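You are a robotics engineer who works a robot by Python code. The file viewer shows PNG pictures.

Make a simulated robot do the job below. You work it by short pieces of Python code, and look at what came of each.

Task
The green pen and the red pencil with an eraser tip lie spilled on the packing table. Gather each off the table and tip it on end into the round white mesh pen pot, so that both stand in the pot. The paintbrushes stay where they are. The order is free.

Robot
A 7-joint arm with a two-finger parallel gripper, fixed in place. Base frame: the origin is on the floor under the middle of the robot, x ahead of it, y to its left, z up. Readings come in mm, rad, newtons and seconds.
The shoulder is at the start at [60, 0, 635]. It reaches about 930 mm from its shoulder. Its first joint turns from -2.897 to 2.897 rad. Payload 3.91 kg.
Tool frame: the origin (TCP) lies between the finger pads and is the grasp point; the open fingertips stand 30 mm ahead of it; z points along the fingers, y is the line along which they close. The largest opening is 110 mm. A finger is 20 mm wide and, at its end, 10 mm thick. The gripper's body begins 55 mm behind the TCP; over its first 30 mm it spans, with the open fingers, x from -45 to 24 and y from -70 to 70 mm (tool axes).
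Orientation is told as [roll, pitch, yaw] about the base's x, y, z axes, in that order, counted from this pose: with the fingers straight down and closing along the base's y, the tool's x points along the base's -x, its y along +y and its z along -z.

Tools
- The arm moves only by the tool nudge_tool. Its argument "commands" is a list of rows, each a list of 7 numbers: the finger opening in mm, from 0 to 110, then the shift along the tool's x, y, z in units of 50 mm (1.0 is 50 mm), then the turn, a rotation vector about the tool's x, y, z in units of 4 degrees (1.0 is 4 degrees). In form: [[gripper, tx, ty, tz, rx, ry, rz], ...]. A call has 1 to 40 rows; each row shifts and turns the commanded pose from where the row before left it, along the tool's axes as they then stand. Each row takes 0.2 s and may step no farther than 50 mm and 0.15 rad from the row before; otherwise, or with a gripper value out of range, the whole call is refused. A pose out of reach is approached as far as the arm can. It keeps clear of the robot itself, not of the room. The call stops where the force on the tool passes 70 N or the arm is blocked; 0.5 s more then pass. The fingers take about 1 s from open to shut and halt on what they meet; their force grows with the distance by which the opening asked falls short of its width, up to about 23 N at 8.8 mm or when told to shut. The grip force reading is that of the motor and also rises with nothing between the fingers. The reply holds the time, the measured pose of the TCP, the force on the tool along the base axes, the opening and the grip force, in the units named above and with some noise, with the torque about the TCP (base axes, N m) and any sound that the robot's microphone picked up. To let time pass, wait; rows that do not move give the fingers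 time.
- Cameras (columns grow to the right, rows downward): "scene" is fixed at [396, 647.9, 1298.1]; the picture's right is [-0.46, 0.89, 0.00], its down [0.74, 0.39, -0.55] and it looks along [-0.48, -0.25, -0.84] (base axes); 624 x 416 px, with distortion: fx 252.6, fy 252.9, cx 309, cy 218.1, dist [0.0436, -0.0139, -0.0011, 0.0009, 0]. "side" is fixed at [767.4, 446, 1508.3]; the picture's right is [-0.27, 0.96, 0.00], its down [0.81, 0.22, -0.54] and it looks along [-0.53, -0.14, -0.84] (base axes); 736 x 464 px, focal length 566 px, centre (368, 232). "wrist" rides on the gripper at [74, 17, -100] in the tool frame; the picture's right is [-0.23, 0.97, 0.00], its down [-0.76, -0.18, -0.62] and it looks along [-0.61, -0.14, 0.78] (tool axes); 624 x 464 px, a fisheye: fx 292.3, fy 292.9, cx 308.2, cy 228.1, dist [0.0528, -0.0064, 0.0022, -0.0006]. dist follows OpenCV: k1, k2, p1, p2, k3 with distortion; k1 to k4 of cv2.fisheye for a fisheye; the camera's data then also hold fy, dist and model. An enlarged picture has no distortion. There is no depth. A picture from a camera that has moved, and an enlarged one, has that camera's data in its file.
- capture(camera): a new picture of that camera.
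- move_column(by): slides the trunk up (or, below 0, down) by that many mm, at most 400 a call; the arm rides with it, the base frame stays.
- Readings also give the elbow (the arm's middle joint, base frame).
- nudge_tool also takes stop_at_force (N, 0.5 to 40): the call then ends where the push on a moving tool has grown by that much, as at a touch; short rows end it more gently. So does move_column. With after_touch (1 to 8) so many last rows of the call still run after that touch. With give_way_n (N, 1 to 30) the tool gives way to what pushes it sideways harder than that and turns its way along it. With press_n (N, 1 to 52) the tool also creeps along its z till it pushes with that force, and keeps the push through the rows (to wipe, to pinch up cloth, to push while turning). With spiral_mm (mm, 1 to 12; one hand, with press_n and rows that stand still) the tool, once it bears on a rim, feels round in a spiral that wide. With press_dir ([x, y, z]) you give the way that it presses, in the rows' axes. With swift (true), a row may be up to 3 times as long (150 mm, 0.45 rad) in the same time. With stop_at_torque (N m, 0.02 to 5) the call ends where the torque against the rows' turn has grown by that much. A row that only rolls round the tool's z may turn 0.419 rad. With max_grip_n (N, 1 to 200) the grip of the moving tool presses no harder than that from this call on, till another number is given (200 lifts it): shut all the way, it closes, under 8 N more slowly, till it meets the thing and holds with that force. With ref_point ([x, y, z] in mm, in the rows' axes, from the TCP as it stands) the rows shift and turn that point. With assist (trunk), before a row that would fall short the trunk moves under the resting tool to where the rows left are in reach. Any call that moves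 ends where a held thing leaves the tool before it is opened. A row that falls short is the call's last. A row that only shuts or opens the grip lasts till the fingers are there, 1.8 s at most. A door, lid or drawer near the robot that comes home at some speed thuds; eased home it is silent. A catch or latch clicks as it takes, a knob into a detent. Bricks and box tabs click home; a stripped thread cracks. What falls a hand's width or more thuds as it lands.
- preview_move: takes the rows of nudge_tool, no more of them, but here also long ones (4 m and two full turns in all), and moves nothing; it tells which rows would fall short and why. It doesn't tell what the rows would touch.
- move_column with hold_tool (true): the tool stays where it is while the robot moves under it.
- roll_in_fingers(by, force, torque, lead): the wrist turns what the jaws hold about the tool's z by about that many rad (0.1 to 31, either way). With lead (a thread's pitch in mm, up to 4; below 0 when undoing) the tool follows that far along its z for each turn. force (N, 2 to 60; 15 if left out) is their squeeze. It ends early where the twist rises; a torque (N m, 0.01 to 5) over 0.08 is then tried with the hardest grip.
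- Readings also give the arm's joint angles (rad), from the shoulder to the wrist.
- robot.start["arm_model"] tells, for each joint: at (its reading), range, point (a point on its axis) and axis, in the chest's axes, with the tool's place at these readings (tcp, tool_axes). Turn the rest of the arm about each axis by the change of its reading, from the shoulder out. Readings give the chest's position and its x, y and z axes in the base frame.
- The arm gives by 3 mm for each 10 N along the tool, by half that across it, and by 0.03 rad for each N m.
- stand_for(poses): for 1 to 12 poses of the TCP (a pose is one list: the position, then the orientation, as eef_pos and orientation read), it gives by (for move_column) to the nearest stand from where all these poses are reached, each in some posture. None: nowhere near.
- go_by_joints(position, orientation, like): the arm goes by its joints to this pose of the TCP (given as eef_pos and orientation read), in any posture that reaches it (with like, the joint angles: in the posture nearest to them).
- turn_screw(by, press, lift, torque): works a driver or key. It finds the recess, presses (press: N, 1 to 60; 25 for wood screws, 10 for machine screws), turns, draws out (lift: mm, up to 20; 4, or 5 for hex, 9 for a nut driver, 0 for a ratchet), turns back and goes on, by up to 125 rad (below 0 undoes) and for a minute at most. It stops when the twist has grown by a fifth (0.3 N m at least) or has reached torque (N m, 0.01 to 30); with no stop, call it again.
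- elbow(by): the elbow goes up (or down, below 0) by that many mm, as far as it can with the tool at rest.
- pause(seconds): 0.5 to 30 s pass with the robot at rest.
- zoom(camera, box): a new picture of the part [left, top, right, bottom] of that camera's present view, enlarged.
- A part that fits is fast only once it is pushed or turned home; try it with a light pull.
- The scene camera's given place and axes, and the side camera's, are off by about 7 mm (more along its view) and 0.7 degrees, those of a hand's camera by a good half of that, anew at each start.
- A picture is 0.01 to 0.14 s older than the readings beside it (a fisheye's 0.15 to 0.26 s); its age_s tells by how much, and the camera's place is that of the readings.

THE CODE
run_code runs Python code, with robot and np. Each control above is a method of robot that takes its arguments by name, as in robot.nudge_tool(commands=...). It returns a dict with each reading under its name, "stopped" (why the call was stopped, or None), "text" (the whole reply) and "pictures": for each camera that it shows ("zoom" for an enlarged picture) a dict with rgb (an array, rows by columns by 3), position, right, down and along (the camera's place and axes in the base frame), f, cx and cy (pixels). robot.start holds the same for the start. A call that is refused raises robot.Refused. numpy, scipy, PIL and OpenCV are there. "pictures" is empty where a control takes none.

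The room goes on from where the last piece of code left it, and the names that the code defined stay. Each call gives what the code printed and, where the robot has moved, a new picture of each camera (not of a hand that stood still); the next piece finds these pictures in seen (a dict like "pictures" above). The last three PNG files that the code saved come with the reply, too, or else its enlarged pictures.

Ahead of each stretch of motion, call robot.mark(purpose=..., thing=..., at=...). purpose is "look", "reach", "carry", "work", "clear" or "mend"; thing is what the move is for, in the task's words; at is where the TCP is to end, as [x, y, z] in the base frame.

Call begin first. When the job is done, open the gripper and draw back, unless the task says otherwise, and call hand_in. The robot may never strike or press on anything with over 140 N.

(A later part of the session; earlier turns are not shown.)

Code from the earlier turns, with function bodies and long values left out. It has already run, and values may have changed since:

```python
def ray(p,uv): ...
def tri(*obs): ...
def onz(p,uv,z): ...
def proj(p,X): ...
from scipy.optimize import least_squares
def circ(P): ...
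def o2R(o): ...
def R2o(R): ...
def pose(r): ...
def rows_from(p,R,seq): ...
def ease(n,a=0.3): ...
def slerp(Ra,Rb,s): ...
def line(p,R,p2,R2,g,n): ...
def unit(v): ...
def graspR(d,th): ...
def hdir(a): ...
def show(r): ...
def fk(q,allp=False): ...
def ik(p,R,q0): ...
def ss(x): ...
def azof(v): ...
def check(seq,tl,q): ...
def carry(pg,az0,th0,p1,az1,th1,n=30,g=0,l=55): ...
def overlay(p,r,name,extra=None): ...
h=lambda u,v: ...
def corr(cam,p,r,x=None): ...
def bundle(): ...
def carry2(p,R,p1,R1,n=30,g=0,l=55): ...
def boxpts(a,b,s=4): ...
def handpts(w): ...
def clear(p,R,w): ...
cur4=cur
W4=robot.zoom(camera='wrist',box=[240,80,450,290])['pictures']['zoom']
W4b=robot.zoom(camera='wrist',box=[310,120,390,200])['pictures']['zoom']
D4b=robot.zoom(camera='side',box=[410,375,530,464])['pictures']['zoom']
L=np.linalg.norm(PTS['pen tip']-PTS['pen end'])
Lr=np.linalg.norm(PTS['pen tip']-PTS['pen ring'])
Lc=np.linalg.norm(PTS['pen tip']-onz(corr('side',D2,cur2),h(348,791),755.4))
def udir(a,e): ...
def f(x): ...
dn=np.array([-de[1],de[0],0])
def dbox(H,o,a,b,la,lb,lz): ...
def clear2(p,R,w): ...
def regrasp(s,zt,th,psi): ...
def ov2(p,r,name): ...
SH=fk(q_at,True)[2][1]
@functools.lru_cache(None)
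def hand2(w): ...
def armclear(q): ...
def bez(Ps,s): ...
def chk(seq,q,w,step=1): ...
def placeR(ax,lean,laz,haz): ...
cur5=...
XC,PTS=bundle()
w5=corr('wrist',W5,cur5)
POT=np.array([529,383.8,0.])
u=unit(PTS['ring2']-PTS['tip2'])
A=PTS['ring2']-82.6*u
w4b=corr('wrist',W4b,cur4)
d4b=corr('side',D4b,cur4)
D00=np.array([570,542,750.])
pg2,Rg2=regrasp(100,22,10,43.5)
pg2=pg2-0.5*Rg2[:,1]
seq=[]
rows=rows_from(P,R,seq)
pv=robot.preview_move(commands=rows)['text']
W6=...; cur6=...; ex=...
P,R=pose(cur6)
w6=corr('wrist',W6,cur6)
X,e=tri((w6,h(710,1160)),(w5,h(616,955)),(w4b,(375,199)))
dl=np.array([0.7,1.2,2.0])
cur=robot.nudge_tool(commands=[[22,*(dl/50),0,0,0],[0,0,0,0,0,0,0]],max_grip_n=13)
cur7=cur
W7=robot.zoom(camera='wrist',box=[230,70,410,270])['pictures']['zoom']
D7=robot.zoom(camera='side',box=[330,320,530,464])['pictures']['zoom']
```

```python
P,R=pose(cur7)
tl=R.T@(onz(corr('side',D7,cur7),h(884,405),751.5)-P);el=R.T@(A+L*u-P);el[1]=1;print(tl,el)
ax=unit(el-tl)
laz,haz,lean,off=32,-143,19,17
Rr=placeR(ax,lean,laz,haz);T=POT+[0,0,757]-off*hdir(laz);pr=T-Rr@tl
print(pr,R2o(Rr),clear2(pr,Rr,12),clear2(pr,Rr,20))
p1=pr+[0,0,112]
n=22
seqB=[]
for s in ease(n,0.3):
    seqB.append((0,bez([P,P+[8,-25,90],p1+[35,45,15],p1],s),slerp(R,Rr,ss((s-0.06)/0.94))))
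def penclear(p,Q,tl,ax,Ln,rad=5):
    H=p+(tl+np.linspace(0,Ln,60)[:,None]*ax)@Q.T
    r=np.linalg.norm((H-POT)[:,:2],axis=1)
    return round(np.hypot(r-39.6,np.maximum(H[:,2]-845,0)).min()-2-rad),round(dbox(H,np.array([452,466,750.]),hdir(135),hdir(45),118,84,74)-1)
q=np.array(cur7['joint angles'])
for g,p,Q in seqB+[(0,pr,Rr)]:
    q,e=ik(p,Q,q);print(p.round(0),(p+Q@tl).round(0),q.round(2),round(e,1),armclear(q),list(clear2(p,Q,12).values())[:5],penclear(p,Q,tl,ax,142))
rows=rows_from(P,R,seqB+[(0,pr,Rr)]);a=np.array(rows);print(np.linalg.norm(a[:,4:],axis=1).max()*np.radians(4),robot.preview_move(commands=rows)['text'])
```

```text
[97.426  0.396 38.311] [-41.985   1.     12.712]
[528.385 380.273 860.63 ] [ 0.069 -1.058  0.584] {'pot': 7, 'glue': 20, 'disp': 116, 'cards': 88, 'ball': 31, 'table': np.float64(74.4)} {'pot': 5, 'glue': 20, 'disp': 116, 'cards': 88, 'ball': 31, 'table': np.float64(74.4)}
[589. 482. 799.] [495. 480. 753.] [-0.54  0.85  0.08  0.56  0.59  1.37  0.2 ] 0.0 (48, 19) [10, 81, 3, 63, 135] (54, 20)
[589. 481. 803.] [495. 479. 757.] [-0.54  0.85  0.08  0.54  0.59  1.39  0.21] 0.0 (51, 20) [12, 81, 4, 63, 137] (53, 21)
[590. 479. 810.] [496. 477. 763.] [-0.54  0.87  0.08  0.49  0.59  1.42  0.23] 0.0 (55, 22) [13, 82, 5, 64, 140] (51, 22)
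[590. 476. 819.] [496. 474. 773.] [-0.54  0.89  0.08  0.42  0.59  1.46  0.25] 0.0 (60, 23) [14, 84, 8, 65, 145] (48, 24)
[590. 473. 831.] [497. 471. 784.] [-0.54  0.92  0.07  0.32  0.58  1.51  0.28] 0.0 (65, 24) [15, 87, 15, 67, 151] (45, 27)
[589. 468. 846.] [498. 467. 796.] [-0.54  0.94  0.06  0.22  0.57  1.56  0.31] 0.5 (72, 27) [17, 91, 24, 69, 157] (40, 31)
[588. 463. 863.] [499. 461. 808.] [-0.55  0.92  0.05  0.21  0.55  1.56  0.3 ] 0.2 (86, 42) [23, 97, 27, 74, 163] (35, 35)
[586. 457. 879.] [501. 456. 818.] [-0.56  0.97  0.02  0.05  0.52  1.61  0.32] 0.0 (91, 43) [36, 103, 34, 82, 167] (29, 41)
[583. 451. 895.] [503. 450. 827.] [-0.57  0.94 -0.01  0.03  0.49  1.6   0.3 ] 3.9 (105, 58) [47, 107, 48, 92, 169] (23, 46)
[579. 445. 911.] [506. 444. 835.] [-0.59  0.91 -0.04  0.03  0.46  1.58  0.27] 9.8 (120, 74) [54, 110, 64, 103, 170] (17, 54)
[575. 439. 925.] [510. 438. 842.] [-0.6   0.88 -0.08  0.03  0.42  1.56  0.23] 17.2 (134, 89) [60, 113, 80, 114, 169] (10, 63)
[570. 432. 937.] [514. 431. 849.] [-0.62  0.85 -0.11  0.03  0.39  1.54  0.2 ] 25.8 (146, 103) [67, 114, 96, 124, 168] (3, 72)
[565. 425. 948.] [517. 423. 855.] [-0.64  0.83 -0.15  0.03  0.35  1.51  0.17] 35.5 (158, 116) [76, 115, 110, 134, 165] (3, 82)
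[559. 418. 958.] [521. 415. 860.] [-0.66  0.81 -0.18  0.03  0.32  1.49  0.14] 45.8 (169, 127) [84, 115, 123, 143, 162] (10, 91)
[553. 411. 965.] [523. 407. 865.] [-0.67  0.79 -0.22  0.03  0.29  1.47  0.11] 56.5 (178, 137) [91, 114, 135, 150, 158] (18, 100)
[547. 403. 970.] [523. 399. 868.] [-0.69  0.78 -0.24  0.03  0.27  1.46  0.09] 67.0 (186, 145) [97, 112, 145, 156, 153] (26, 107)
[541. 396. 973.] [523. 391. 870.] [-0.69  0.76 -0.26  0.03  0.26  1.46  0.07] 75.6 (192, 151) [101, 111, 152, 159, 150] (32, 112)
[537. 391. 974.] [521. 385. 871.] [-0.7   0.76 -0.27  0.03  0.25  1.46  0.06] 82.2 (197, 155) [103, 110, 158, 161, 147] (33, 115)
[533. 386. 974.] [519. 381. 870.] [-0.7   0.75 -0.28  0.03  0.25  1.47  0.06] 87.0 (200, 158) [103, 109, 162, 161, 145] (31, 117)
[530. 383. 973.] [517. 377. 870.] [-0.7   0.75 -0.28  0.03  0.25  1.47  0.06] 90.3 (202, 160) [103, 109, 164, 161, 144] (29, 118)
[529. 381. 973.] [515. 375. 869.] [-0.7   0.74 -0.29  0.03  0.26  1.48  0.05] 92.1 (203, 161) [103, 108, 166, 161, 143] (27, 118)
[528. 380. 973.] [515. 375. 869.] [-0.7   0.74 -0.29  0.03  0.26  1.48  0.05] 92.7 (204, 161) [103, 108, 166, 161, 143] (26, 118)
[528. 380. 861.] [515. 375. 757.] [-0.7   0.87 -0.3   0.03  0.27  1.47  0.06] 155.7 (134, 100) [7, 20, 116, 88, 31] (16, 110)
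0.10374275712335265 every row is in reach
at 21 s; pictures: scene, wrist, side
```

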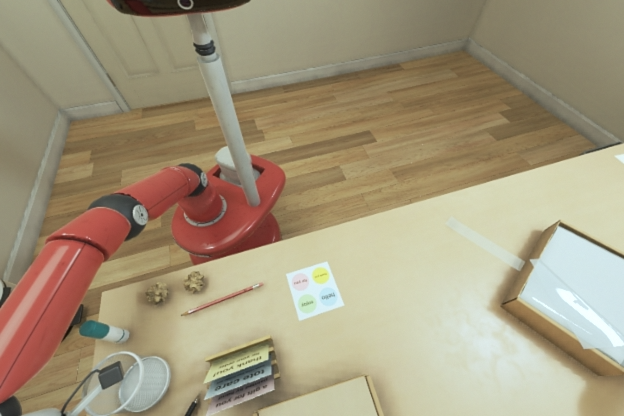

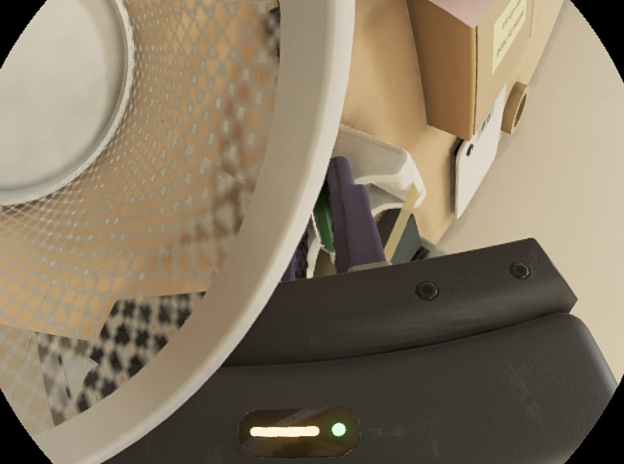

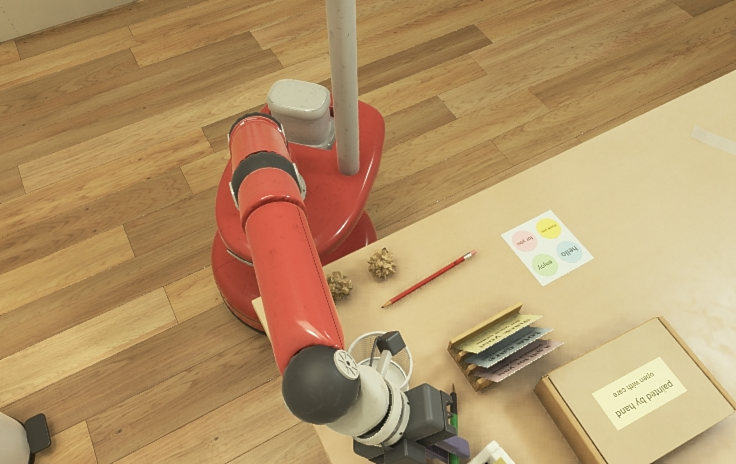

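```python
T0=P+R@tl;T1=p1+Rr@tl
Hs=hand2(12)[::3]
def mk(x,S_):
    out=[]
    for s in S_:
        r=bez([0,x[6],x[7],1],s);Q=slerp(R,Rr,r);out.append((0,bez([T0,T0+x[:3],T1+x[3:6],T1],s)-Q@tl,Q))
    return out
x0=np.array([0,-15,70,-30,70,15,0.15,0.85])
def cost(x):
    r=[(x-x0)/[60,60,60,60,60,60,.5,.5]]
    for g,p,Q in mk(x,np.linspace(0.04,0.96,24)):
        H=p+Hs@Q.T;rr=np.linalg.norm((H-POT)[:,:2],axis=1);a=np.hypot(rr-39.6,np.maximum(H[:,2]-845,0)).min()-2
        t=p+Q@tl;b=np.hypot(np.linalg.norm((t-POT)[:2])-39.6,max(t[2]-845,0))-2
        c=dbox(t[None],np.array([452,466,750.]),hdir(135),hdir(45),118,84,74)
        dw=np.linalg.norm(p-205*Q[:,2]-SH)
        r.append([max(0,11-a),max(0,20-b)/2,max(0,16-c)/2,max(0,dw-714)/2])
    return np.concatenate(r)
s=least_squares(cost,x0,x_scale=[10]*6+[.1,.1],diff_step=1e-3);print(s.x)
seqB=mk(s.x,ease(20,0.3))
q=np.array(cur7['joint angles'])
for g,p,Q in seqB+[(0,pr,Rr)]:
    q,e=ik(p,Q,q);print(p.round(0),(p+Q@tl).round(0),q.round(2),round(e,1),armclear(q),list(clear2(p,Q,12).values())[:5],penclear(p,Q,tl,ax,142))
rows=rows_from(P,R,seqB+[(0,pr,Rr)]);a=np.array(rows);print(np.linalg.norm(a[:,4:],axis=1).max()*np.radians(4),robot.preview_move(commands=rows)['text'])
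```

```text
[  7.202 -15.172  66.276 -28.988  70.765  16.095   0.163   0.848]
[589. 482. 799.] [495. 480. 753.] [-0.54  0.84  0.08  0.56  0.59  1.37  0.2 ] 0.0 (49, 20) [10, 81, 3, 63, 134] (54, 20)
[589. 481. 804.] [495. 479. 756.] [-0.54  0.84  0.08  0.56  0.59  1.37  0.2 ] 0.0 (52, 23) [11, 81, 4, 63, 136] (53, 20)
[588. 480. 811.] [496. 478. 762.] [-0.54  0.83  0.07  0.55  0.58  1.38  0.2 ] 0.0 (59, 29) [11, 83, 5, 63, 138] (52, 22)
[587. 477. 822.] [496. 476. 770.] [-0.55  0.82  0.07  0.54  0.57  1.37  0.2 ] 0.0 (68, 38) [11, 85, 9, 63, 141] (50, 24)
[586. 474. 836.] [497. 473. 781.] [-0.56  0.79  0.05  0.55  0.55  1.36  0.2 ] 0.0 (82, 52) [11, 89, 17, 63, 145] (47, 26)
[582. 471. 854.] [497. 469. 793.] [-0.57  0.74  0.03  0.58  0.52  1.34  0.19] 0.0 (100, 71) [13, 95, 27, 64, 150] (43, 28)
[577. 466. 874.] [497. 465. 807.] [-0.59  0.68  0.01  0.63  0.49  1.29  0.17] 0.0 (120, 94) [28, 103, 32, 70, 155] (39, 31)
[571. 461. 893.] [497. 460. 819.] [-0.62  0.62 -0.01  0.69  0.45  1.24  0.14] 0.0 (141, 117) [46, 110, 47, 79, 159] (34, 35)
[565. 456. 910.] [497. 455. 831.] [-0.64  0.55 -0.03  0.76  0.4   1.18  0.12] 0.0 (161, 139) [54, 114, 65, 90, 162] (29, 39)
[557. 450. 926.] [497. 448. 841.] [-0.67  0.49 -0.05  0.83  0.35  1.1   0.11] 0.0 (179, 159) [61, 118, 84, 102, 165] (24, 46)
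[550. 443. 941.] [497. 441. 850.] [-0.71  0.42 -0.07  0.91  0.29  1.03  0.09] 0.0 (194, 177) [69, 122, 102, 114, 166] (20, 55)
[543. 435. 953.] [498. 433. 858.] [-0.74  0.36 -0.09  0.99  0.23  0.95  0.08] 0.0 (206, 191) [78, 126, 118, 125, 165] (16, 64)
[536. 427. 962.] [499. 424. 864.] [-0.77  0.3  -0.1   1.07  0.17  0.87  0.08] 0.0 (214, 201) [87, 129, 132, 134, 164] (15, 74)
[531. 417. 969.] [502. 414. 869.] [-0.8   0.25 -0.12  1.15  0.11  0.8   0.08] 0.0 (219, 207) [94, 127, 145, 142, 160] (17, 84)
[528. 407. 973.] [504. 403. 871.] [-0.81  0.2  -0.13  1.21  0.06  0.73  0.08] 0.0 (223, 209) [100, 124, 154, 149, 156] (20, 93)
[527. 398. 974.] [507. 394. 871.] [-0.82  0.17 -0.13  1.27  0.03  0.68  0.08] 0.0 (224, 208) [102, 119, 160, 153, 151] (24, 102)
[527. 391. 974.] [510. 386. 871.] [-0.82  0.15 -0.14  1.31  0.01  0.65  0.07] 0.0 (224, 206) [103, 115, 163, 157, 148] (26, 109)
[528. 385. 973.] [513. 380. 870.] [-0.82  0.13 -0.14  1.33  0.    0.63  0.07] 0.0 (224, 204) [103, 111, 165, 159, 145] (27, 114)
[528. 381. 973.] [514. 376. 869.] [-0.81  0.13 -0.14  1.35  0.    0.61  0.06] 0.0 (224, 203) [103, 109, 166, 161, 143] (26, 117)
[528. 380. 973.] [515. 375. 869.] [-0.81  0.12 -0.14  1.35  0.    0.61  0.06] 0.0 (224, 202) [103, 108, 166, 161, 143] (26, 118)
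[528. 380. 861.] [515. 375. 757.] [-0.82  0.11 -0.15  1.69 -0.02  0.28  0.08] 0.0 (138, 106) [7, 20, 116, 88, 31] (16, 110)
0.09034201421542216 every row is in reach
at 21 s; pictures: scene, wrist, side
```

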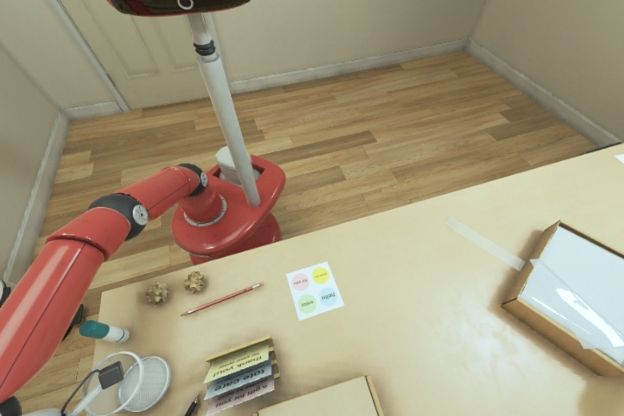

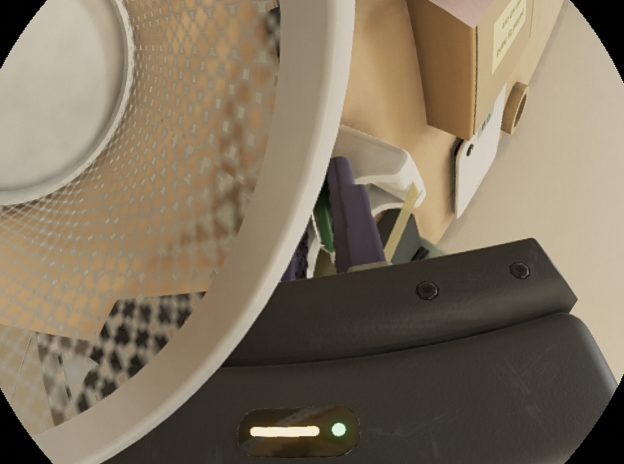

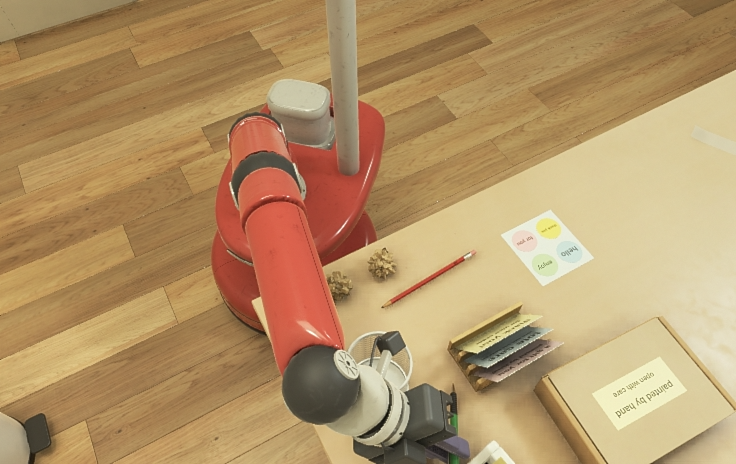

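```python
robot.mark(purpose='carry',thing='green pen',at=[float(v) for v in pr])
cur=robot.nudge_tool(commands=rows_from(P,R,seqB));show(cur);print(p1,R2o(Rr));cur8=cur
W8=robot.zoom(camera='wrist',box=[170,0,440,280])['pictures']['zoom']
D8=robot.zoom(camera='side',box=[300,260,480,430])['pictures']['zoom']
P,R=pose(cur);ex=[P+R@(tl+k*ax) for k in (0,Lc,Lr,L)]
overlay(corr('wrist',W8,cur),cur,'a.png',ex);overlay(corr('side',D8,cur),cur,'b.png',ex)
```

```text
time: 25.3
eef_pos: [529.4, 380.1, 973.6]
orientation: [0.077, -1.058, 0.573]
wrist_force: [-0.2, 0.4, -0.2]
torque: [0.0, -0.02, 0.03]
width: 11.7
finger_force: 11.1
joint angles: [-0.806, 0.117, -0.134, 1.356, -0.003, 0.607, 0.066]
elbow: [117.6, 53.7, 1004.6]
joints allow a turn about the tool's z of: [3.491, -3.142]
trunk travel left (down, up): [-190.0, 0.0]
chest position: [0.1, 1.2, 633.9]
chest axes: [[1.0, 0.0, -0.0012], [0.0, 1.0, -0.0025], [0.0012, 0.0025, 1.0]]
[528.385 380.273 972.63 ] [ 0.069 -1.058  0.584]
at 25 s; pictures: scene, wrist, side, a.png, b.png
```

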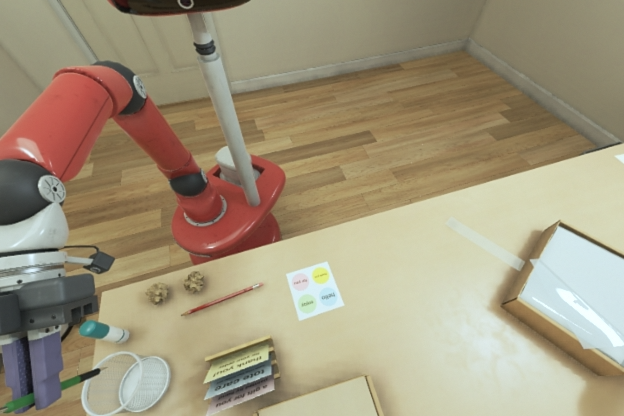

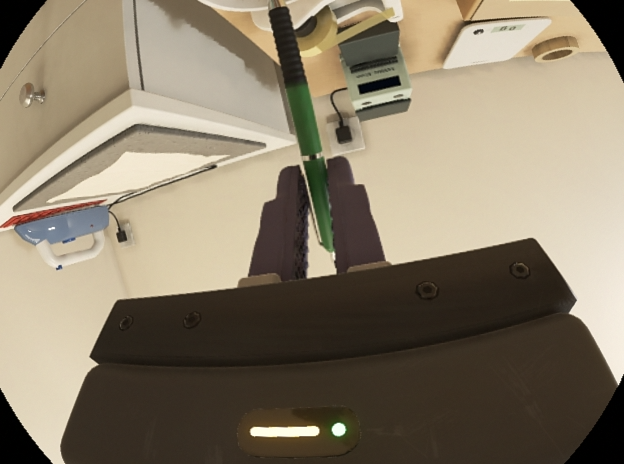

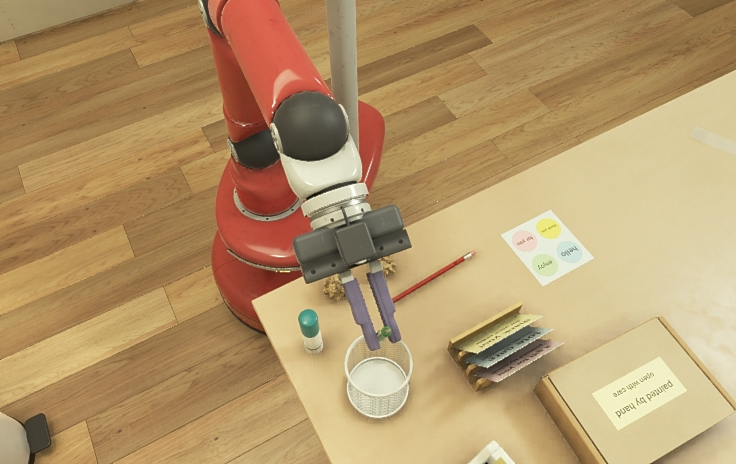

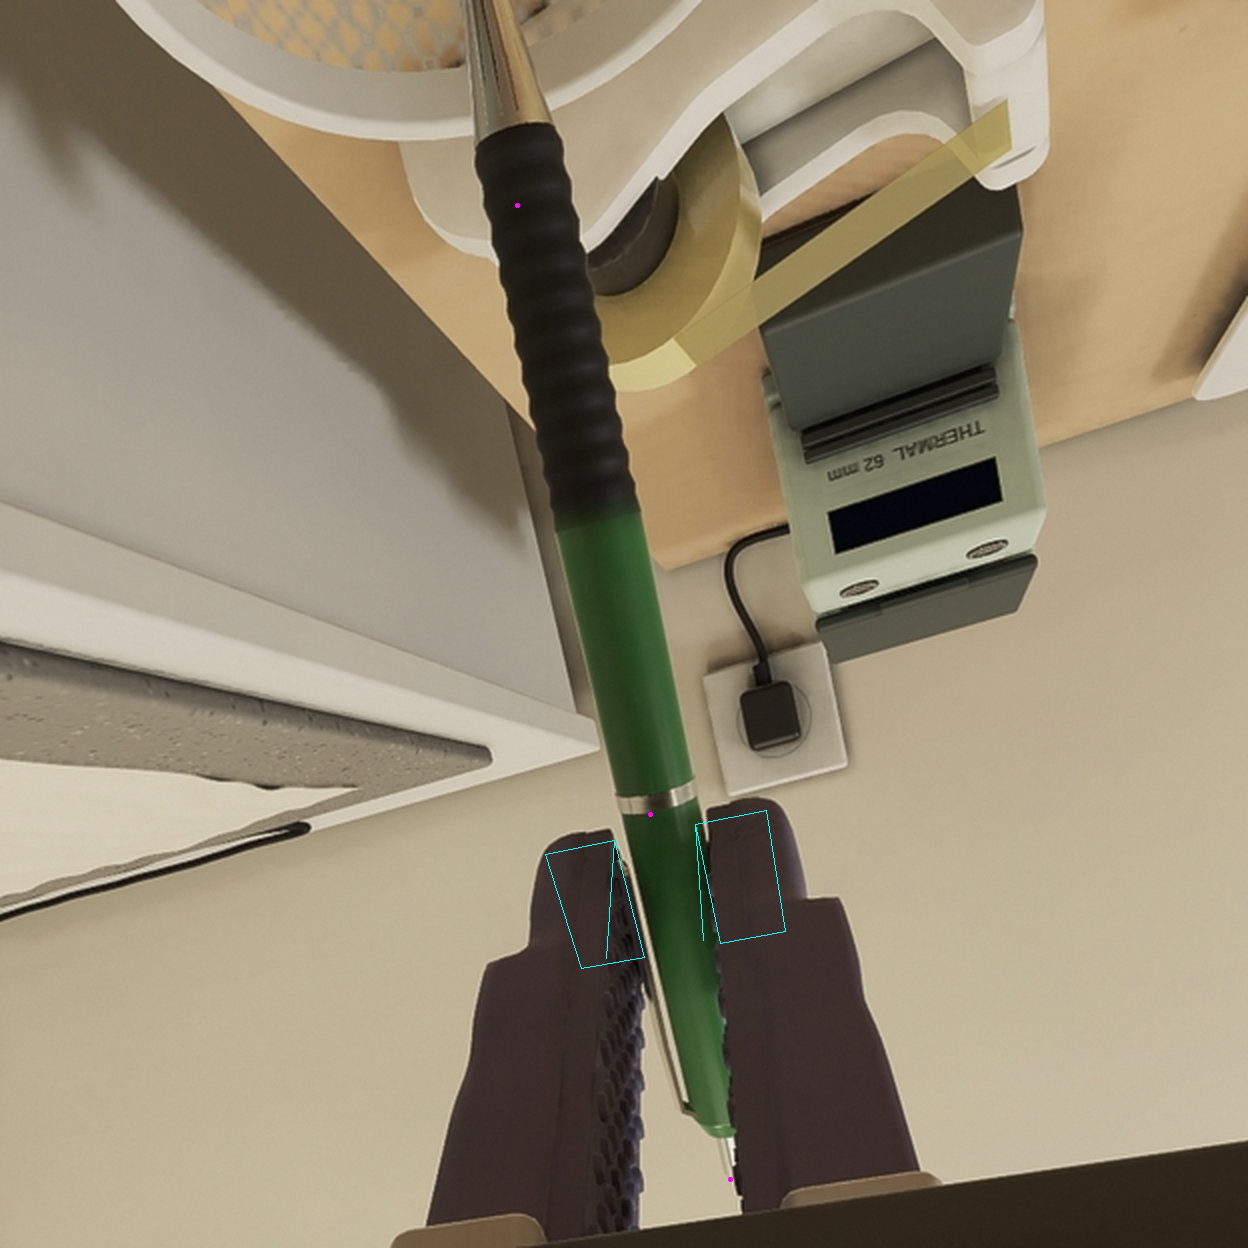

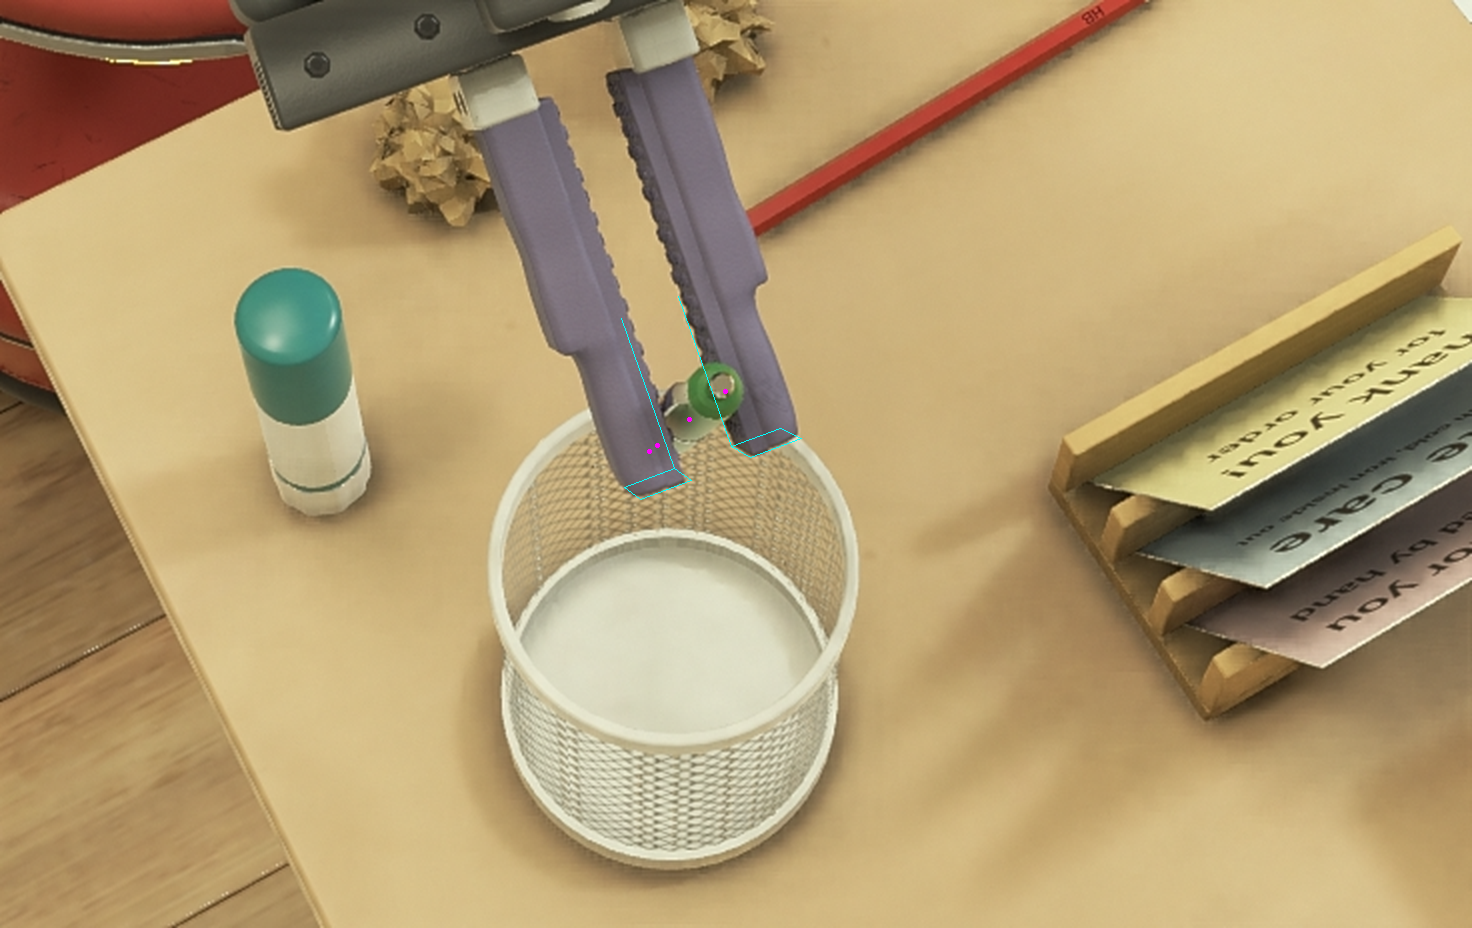

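```python
E8=robot.zoom(camera='scene',box=[0,310,170,416])['pictures']['zoom']
overlay(corr('scene',E8,cur),cur,'a.png',ex)
w8=corr('wrist',W8,cur8)
def onplane(p,uv,P,R,y=1):
    o,dd=ray(p,uv);o=R.T@(o-P);dd=R.T@dd;return o+dd*(y-o[1])/dd[1]
def f(x):
    t=np.array([x[0],1,x[1]]);a=np.array([-np.cos(x[2]),0,-np.sin(x[2])]);W=lambda k:P+R@(t+k*a)
    return np.r_[(proj(w8,W(Lc))[0]-h(515-5,135+10))/3,(proj(w8,W(Lr))[0]-h(656-5,795+10))/2,(proj(w8,W(L))[0]-h(737-5,1178+10))/3,(proj(corr('side',D8,cur),W(L))[0]-h(722,386))/2,(proj(corr('side',D8,cur),W(Lr))[0]-h(690,415))/2]
s=least_squares(f,[97,38,.18]);print(s.x,s.fun)
```

```text
[100.851  34.448   0.162] [-0.094  2.473 -0.817 -1.341 -0.629 -2.661 -0.188 -0.319 -1.297 -1.897]
at 25 s; pictures: a.png
```

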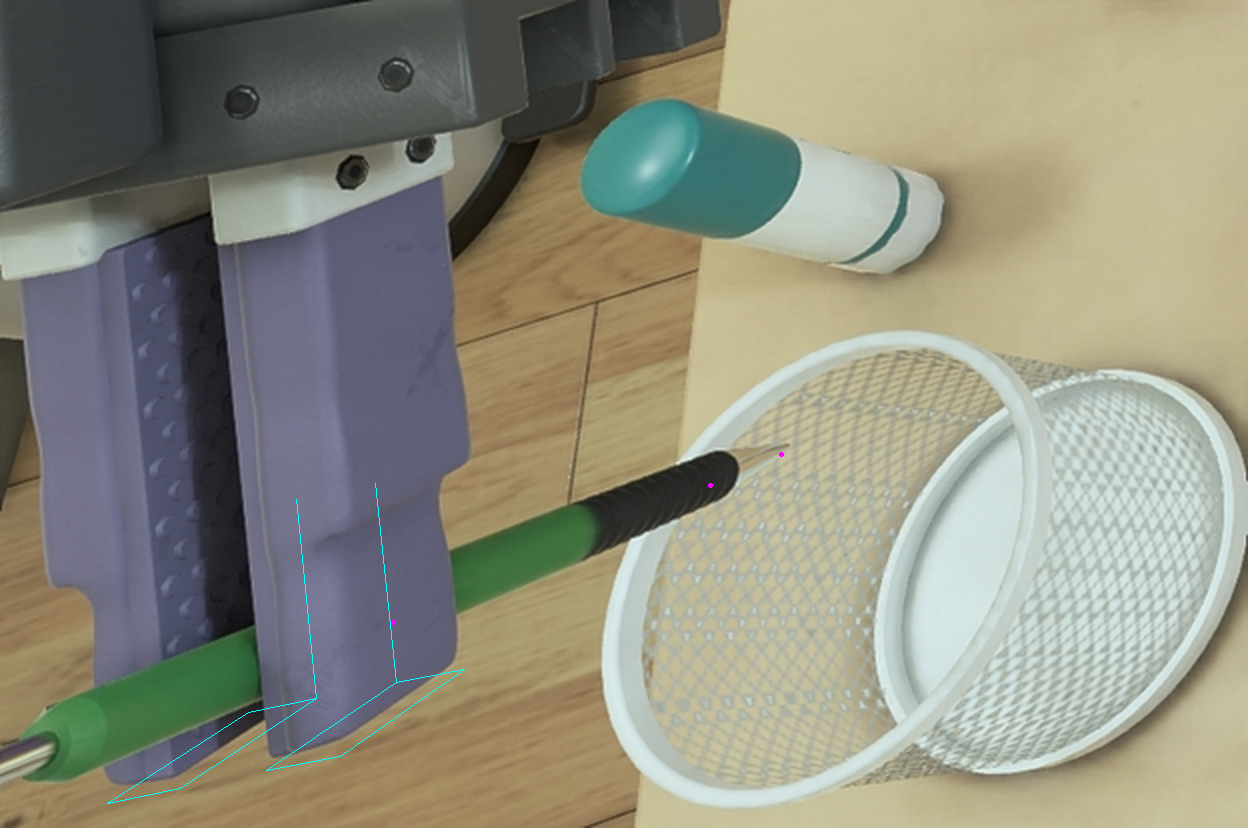

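```python
tl=np.array([99,0.7,37.]);T=POT+[0,0,756.5]-19*hdir(laz);pr=T-Rr@tl
print(pr,clear2(pr,Rr,12),clear2(pr,Rr,21))
seq=line(P,R,pr,Rr,0,11)
print([clear2(p,Q,12)['pot'] for g,p,Q in seq])
robot.mark(purpose='carry',thing='green pen',at=[float(v) for v in pr])
cur=robot.nudge_tool(commands=rows_from(P,R,seq));show(cur);cur9=cur
D9=robot.zoom(camera='side',box=[290,280,470,430])['pictures']['zoom']
E9=robot.zoom(camera='scene',box=[30,300,200,416])['pictures']['zoom']
```

```text
[528.416 380.099 860.849] {'pot': 7, 'glue': 20, 'disp': 116, 'cards': 88, 'ball': 31, 'table': np.float64(74.6)} {'pot': 4, 'glue': 20, 'disp': 116, 'cards': 88, 'ball': 31, 'table': np.float64(74.6)}
[101, 95, 84, 69, 55, 41, 28, 16, 11, 8, 7]
time: 28.0
eef_pos: [526.8, 379.4, 860.1]
orientation: [0.059, -1.058, 0.597]
wrist_force: [0.0, -0.4, 0.1]
torque: [0.0, 0.02, -0.01]
width: 11.7
finger_force: 11.3
joint angles: [-0.798, 0.103, -0.12, 1.698, -0.021, 0.281, 0.072]
elbow: [115.6, 49.5, 1002.2]
joints allow a turn about the tool's z of: [3.84, -4.014]
trunk travel left (down, up): [-190.0, 0.0]
chest position: [0.1, 1.2, 633.9]
chest axes: [[1.0, 0.0, -0.0012], [0.0, 1.0, -0.0025], [0.0012, 0.0025, 1.0]]
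at 28 s; pictures: scene, wrist, side, 093_zoom.png, 094_zoom.png
```

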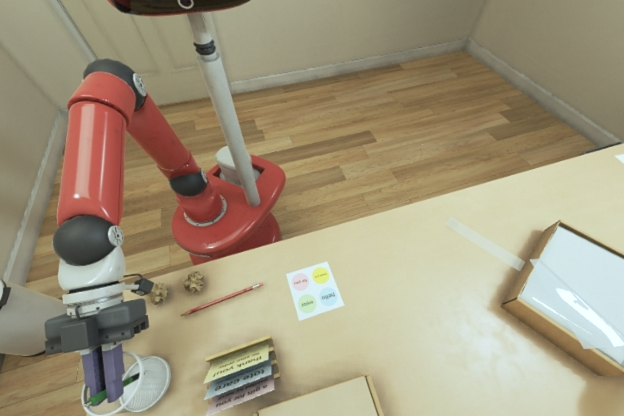

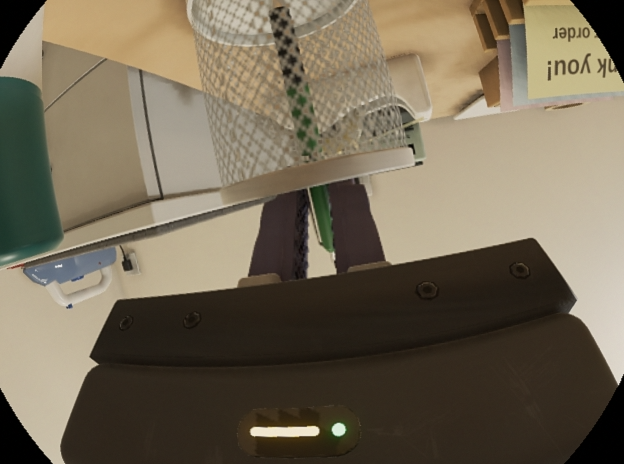

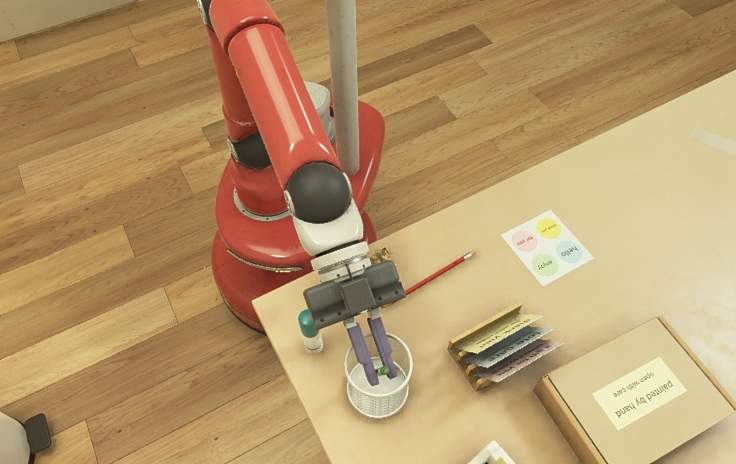

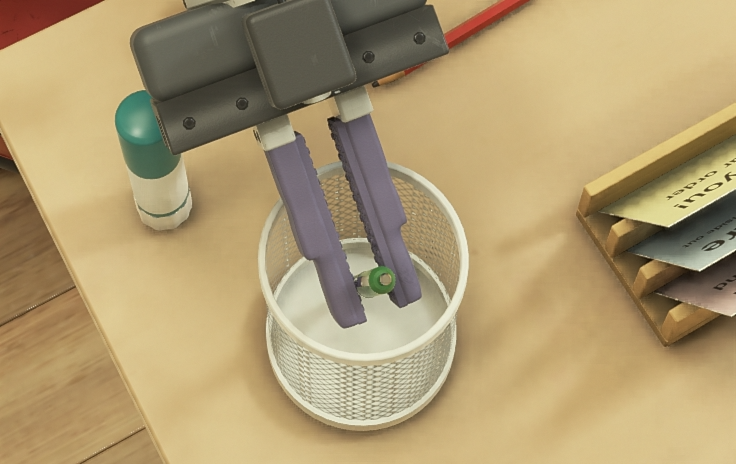

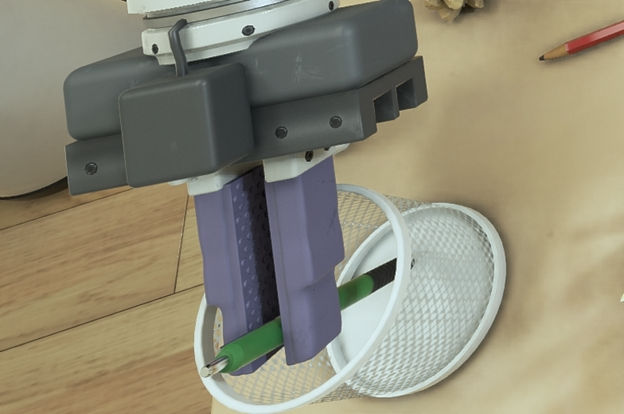

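```python
P,R=pose(cur9)
pb=P-35*R[:,2]+[0,0,22]
print([list(clear2(p,Q,21).values())[:2] for g,p,Q in line(P,R,pb,R,21,5)])
robot.mark(purpose='clear',thing='green pen',at=[float(v) for v in pb])
cur=robot.nudge_tool(commands=[[21,0,0,0,0,0,0],[21,0,0,0,0,0,0]]);show(cur);cur10=cur
D9=robot.zoom(camera='side',box=[290,280,470,430])['pictures']['zoom']
E9=robot.zoom(camera='scene',box=[30,300,200,416])['pictures']['zoom']
```

```text
[[9, 21], [15, 31], [21, 41], [28, 52], [31, 56]]
time: 28.7
eef_pos: [527.0, 379.1, 859.6]
orientation: [0.056, -1.064, 0.598]
wrist_force: [0.4, -0.5, 0.3]
mean force: [0.16, -0.22, -0.03]
torque: [-0.01, -0.02, 0.02]
width: 20.7
finger_force: 0.1
joint angles: [-0.798, 0.101, -0.12, 1.705, -0.023, 0.269, 0.073]
elbow: [115.6, 49.5, 1002.2]
joints allow a turn about the tool's z of: [3.84, -4.014]
trunk travel left (down, up): [-190.0, 0.0]
chest position: [0.1, 1.2, 633.9]
chest axes: [[1.0, 0.0, -0.0012], [0.0, 1.0, -0.0025], [0.0012, 0.0025, 1.0]]
at 29 s; pictures: scene, wrist, side, 097_zoom.png, 098_zoom.png
```

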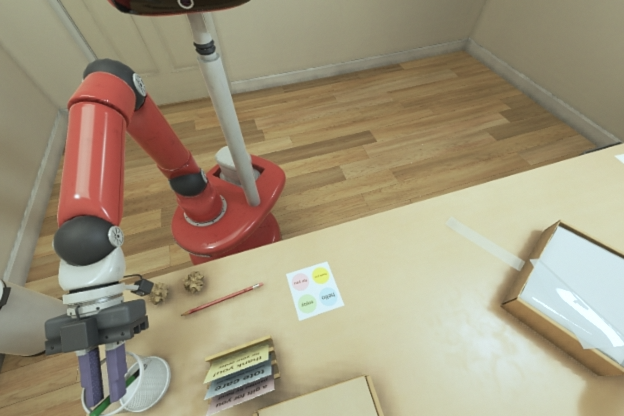

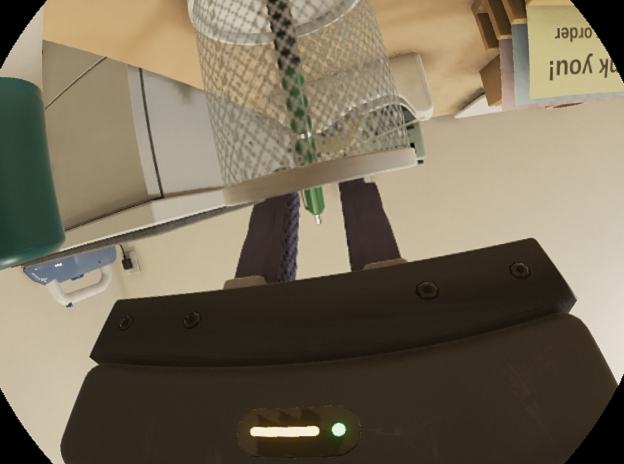

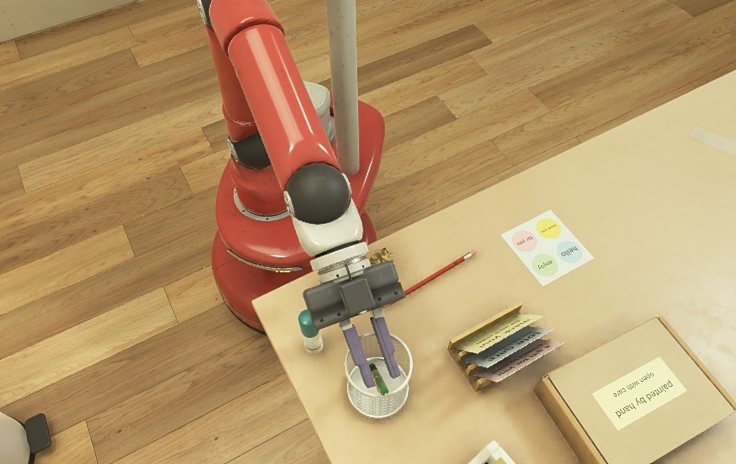

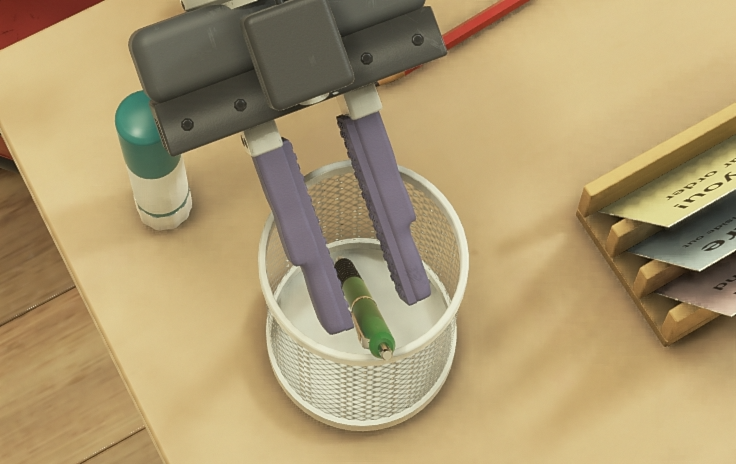

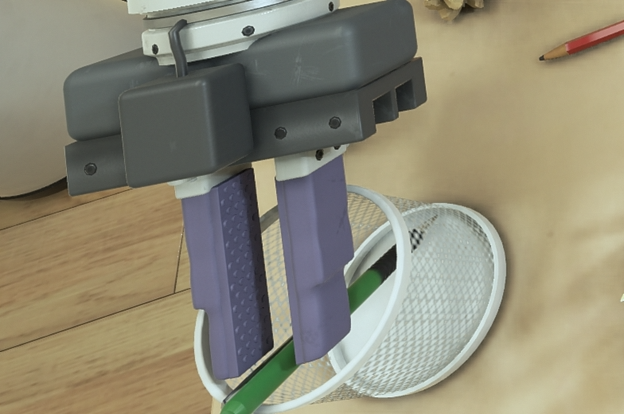

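```python
P,R=pose(cur10)
ptip=np.array([413.5,359.2,753.8]);pend=np.array([281.2,474.1,753.8]);dp=unit(ptip-pend);Lp=np.linalg.norm(ptip-pend)
Rp=graspR(dp,0);G=pend+110*dp;pp=G+[0,0,26.2]
pb=P-35*R[:,2]+[0,0,22]
s1=line(P,R,pb,R,21,4)
ppre=pp+[0,0,22]
n=16
s2=[(24,bez([pb,pb+[-60,-10,25],ppre+[10,0,65],ppre],s),slerp(R,Rp,r)) for s,r in zip(ease(n,0.3),np.r_[ease(n-1,0.18),1])]
q=chk(s1+s2+[(24,pp,Rp)],np.array(cur10['joint angles']),24)
rows=rows_from(P,R,s1+s2);a=np.array(rows);mx=np.linalg.norm(a[:,4:],axis=1).max()*np.radians(4)
pv=robot.preview_move(commands=rows)['text'];mc=min(min(clear2(p,Q,24).values()) for g,p,Q in s2);print(mx,pv,mc)
if 'every row' in pv and mx<0.149 and mc>=8:
    cur=robot.nudge_tool(commands=rows[:4])
    robot.mark(purpose='reach',thing='red pencil with an eraser tip',at=[float(v) for v in pp])
    cur=robot.nudge_tool(commands=rows_from(*pose(cur),s2));show(cur);print(ppre,R2o(Rp));cur11=cur
    W11=robot.zoom(camera='wrist',box=[190,0,430,280])['pictures']['zoom']
    D11=robot.zoom(camera='side',box=[360,230,490,330])['pictures']['zoom']
    ex=[ptip,pend,G,PTS['pencil ferrule']]
    overlay(corr('wrist',W11,cur),cur,'a.png',ex);overlay(corr('side',D11,cur),cur,'b.png',ex)
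```

```text
0 [523. 376. 865.] [-0.81  0.09 -0.13  1.71 -0.04  0.28  0.09] 0.0 (146, 113) [9, 22, 122, 93, 35]
1 [515. 370. 879.] [-0.81  0.06 -0.13  1.7  -0.05  0.32  0.1 ] 0.0 (163, 129) [16, 35, 136, 98, 49]
2 [506. 363. 893.] [-0.81  0.03 -0.12  1.7  -0.06  0.35  0.11] 0.0 (180, 146) [25, 49, 150, 103, 65]
3 [503. 360. 899.] [-0.81  0.01 -0.12  1.7  -0.07  0.37  0.11] 0.0 (187, 153) [30, 55, 156, 106, 71]
4 [501. 360. 899.] [-0.82  0.01 -0.12  1.69 -0.11  0.39  0.17] 0.0 (189, 156) [30, 56, 158, 105, 74]
5 [496. 359. 901.] [-0.84  0.01 -0.12  1.66 -0.2   0.47  0.32] 0.0 (195, 166) [29, 57, 161, 105, 81]
6 [488. 359. 903.] [-0.86  0.02 -0.11  1.61 -0.29  0.6   0.5 ] 0.0 (205, 180) [28, 56, 167, 103, 95]
7 [476. 360. 905.] [-0.89  0.04 -0.09  1.55 -0.33  0.74  0.65] 0.0 (215, 196) [28, 57, 174, 99, 108]
8 [460. 362. 904.] [-0.92  0.06 -0.08  1.5  -0.36  0.88  0.78] 0.0 (225, 211) [33, 58, 183, 94, 115]
9 [445. 366. 900.] [-0.94  0.08 -0.07  1.45 -0.36  1.01  0.9 ] 0.0 (231, 223) [39, 64, 189, 87, 101]
10 [429. 371. 893.] [-0.97  0.11 -0.06  1.4  -0.35  1.13  1.02] 0.0 (234, 232) [44, 70, 192, 81, 89]
11 [415. 377. 884.] [-0.99  0.14 -0.06  1.36 -0.32  1.23  1.12] 0.0 (234, 236) [52, 81, 195, 76, 80]
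12 [402. 384. 873.] [-1.    0.18 -0.06  1.32 -0.28  1.32  1.22] 0.0 (230, 237) [63, 96, 197, 72, 63]
13 [390. 390. 860.] [-1.01  0.22 -0.06  1.29 -0.23  1.4   1.32] 0.0 (221, 233) [74, 111, 201, 69, 46]
14 [380. 395. 845.] [-1.01  0.25 -0.06  1.27 -0.17  1.46  1.41] 0.0 (210, 225) [85, 121, 206, 72, 32]
15 [372. 399. 830.] [-1.    0.28 -0.06  1.26 -0.1   1.5   1.49] 0.0 (195, 214) [89, 120, 201, 75, 22]
16 [368. 401. 818.] [-0.99  0.31 -0.07  1.25 -0.03  1.54  1.56] 0.0 (179, 200) [82, 118, 193, 71, 14]
17 [366. 402. 809.] [-0.98  0.33 -0.07  1.25  0.01  1.56  1.61] 0.0 (167, 191) [78, 117, 189, 63, 10]
18 [365. 402. 804.] [-0.98  0.33 -0.07  1.26  0.02  1.55  1.62] 0.0 (161, 186) [77, 117, 188, 59, 8]
19 [364. 402. 802.] [-0.98  0.33 -0.07  1.27  0.02  1.55  1.62] 0.0 (160, 185) [77, 117, 188, 58, 8]
20 [364. 402. 780.] [-0.98  0.33 -0.07  1.33  0.02  1.48  1.62] 0.0 (143, 171) [76, 116, 184, 49, 5]
0.1348556739884413 every row is in reach 8
time: 33.4
eef_pos: [362.6, 403.2, 804.4]
orientation: [-0.009, 0.0, -0.715]
wrist_force: [-0.9, -0.3, 0.2]
torque: [0.03, 0.01, -0.01]
width: 23.7
finger_force: 0.1
joint angles: [-1.025, 0.328, -0.143, 1.26, 0.049, 1.56, 1.604]
elbow: [148.4, 131.6, 978.4]
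joints allow a turn about the tool's z of: [1.396, -4.887]
trunk travel left (down, up): [-190.0, 0.0]
chest position: [-0.0, 1.7, 634.1]
chest axes: [[1.0, 0.0, -0.0012], [0.0, 1.0, -0.0033], [0.0012, 0.0033, 1.0]]
[364.251 401.972 802.   ] [ 0.     0.    -0.715]
at 33 s; pictures: scene, wrist, side, a.png, b.png
```

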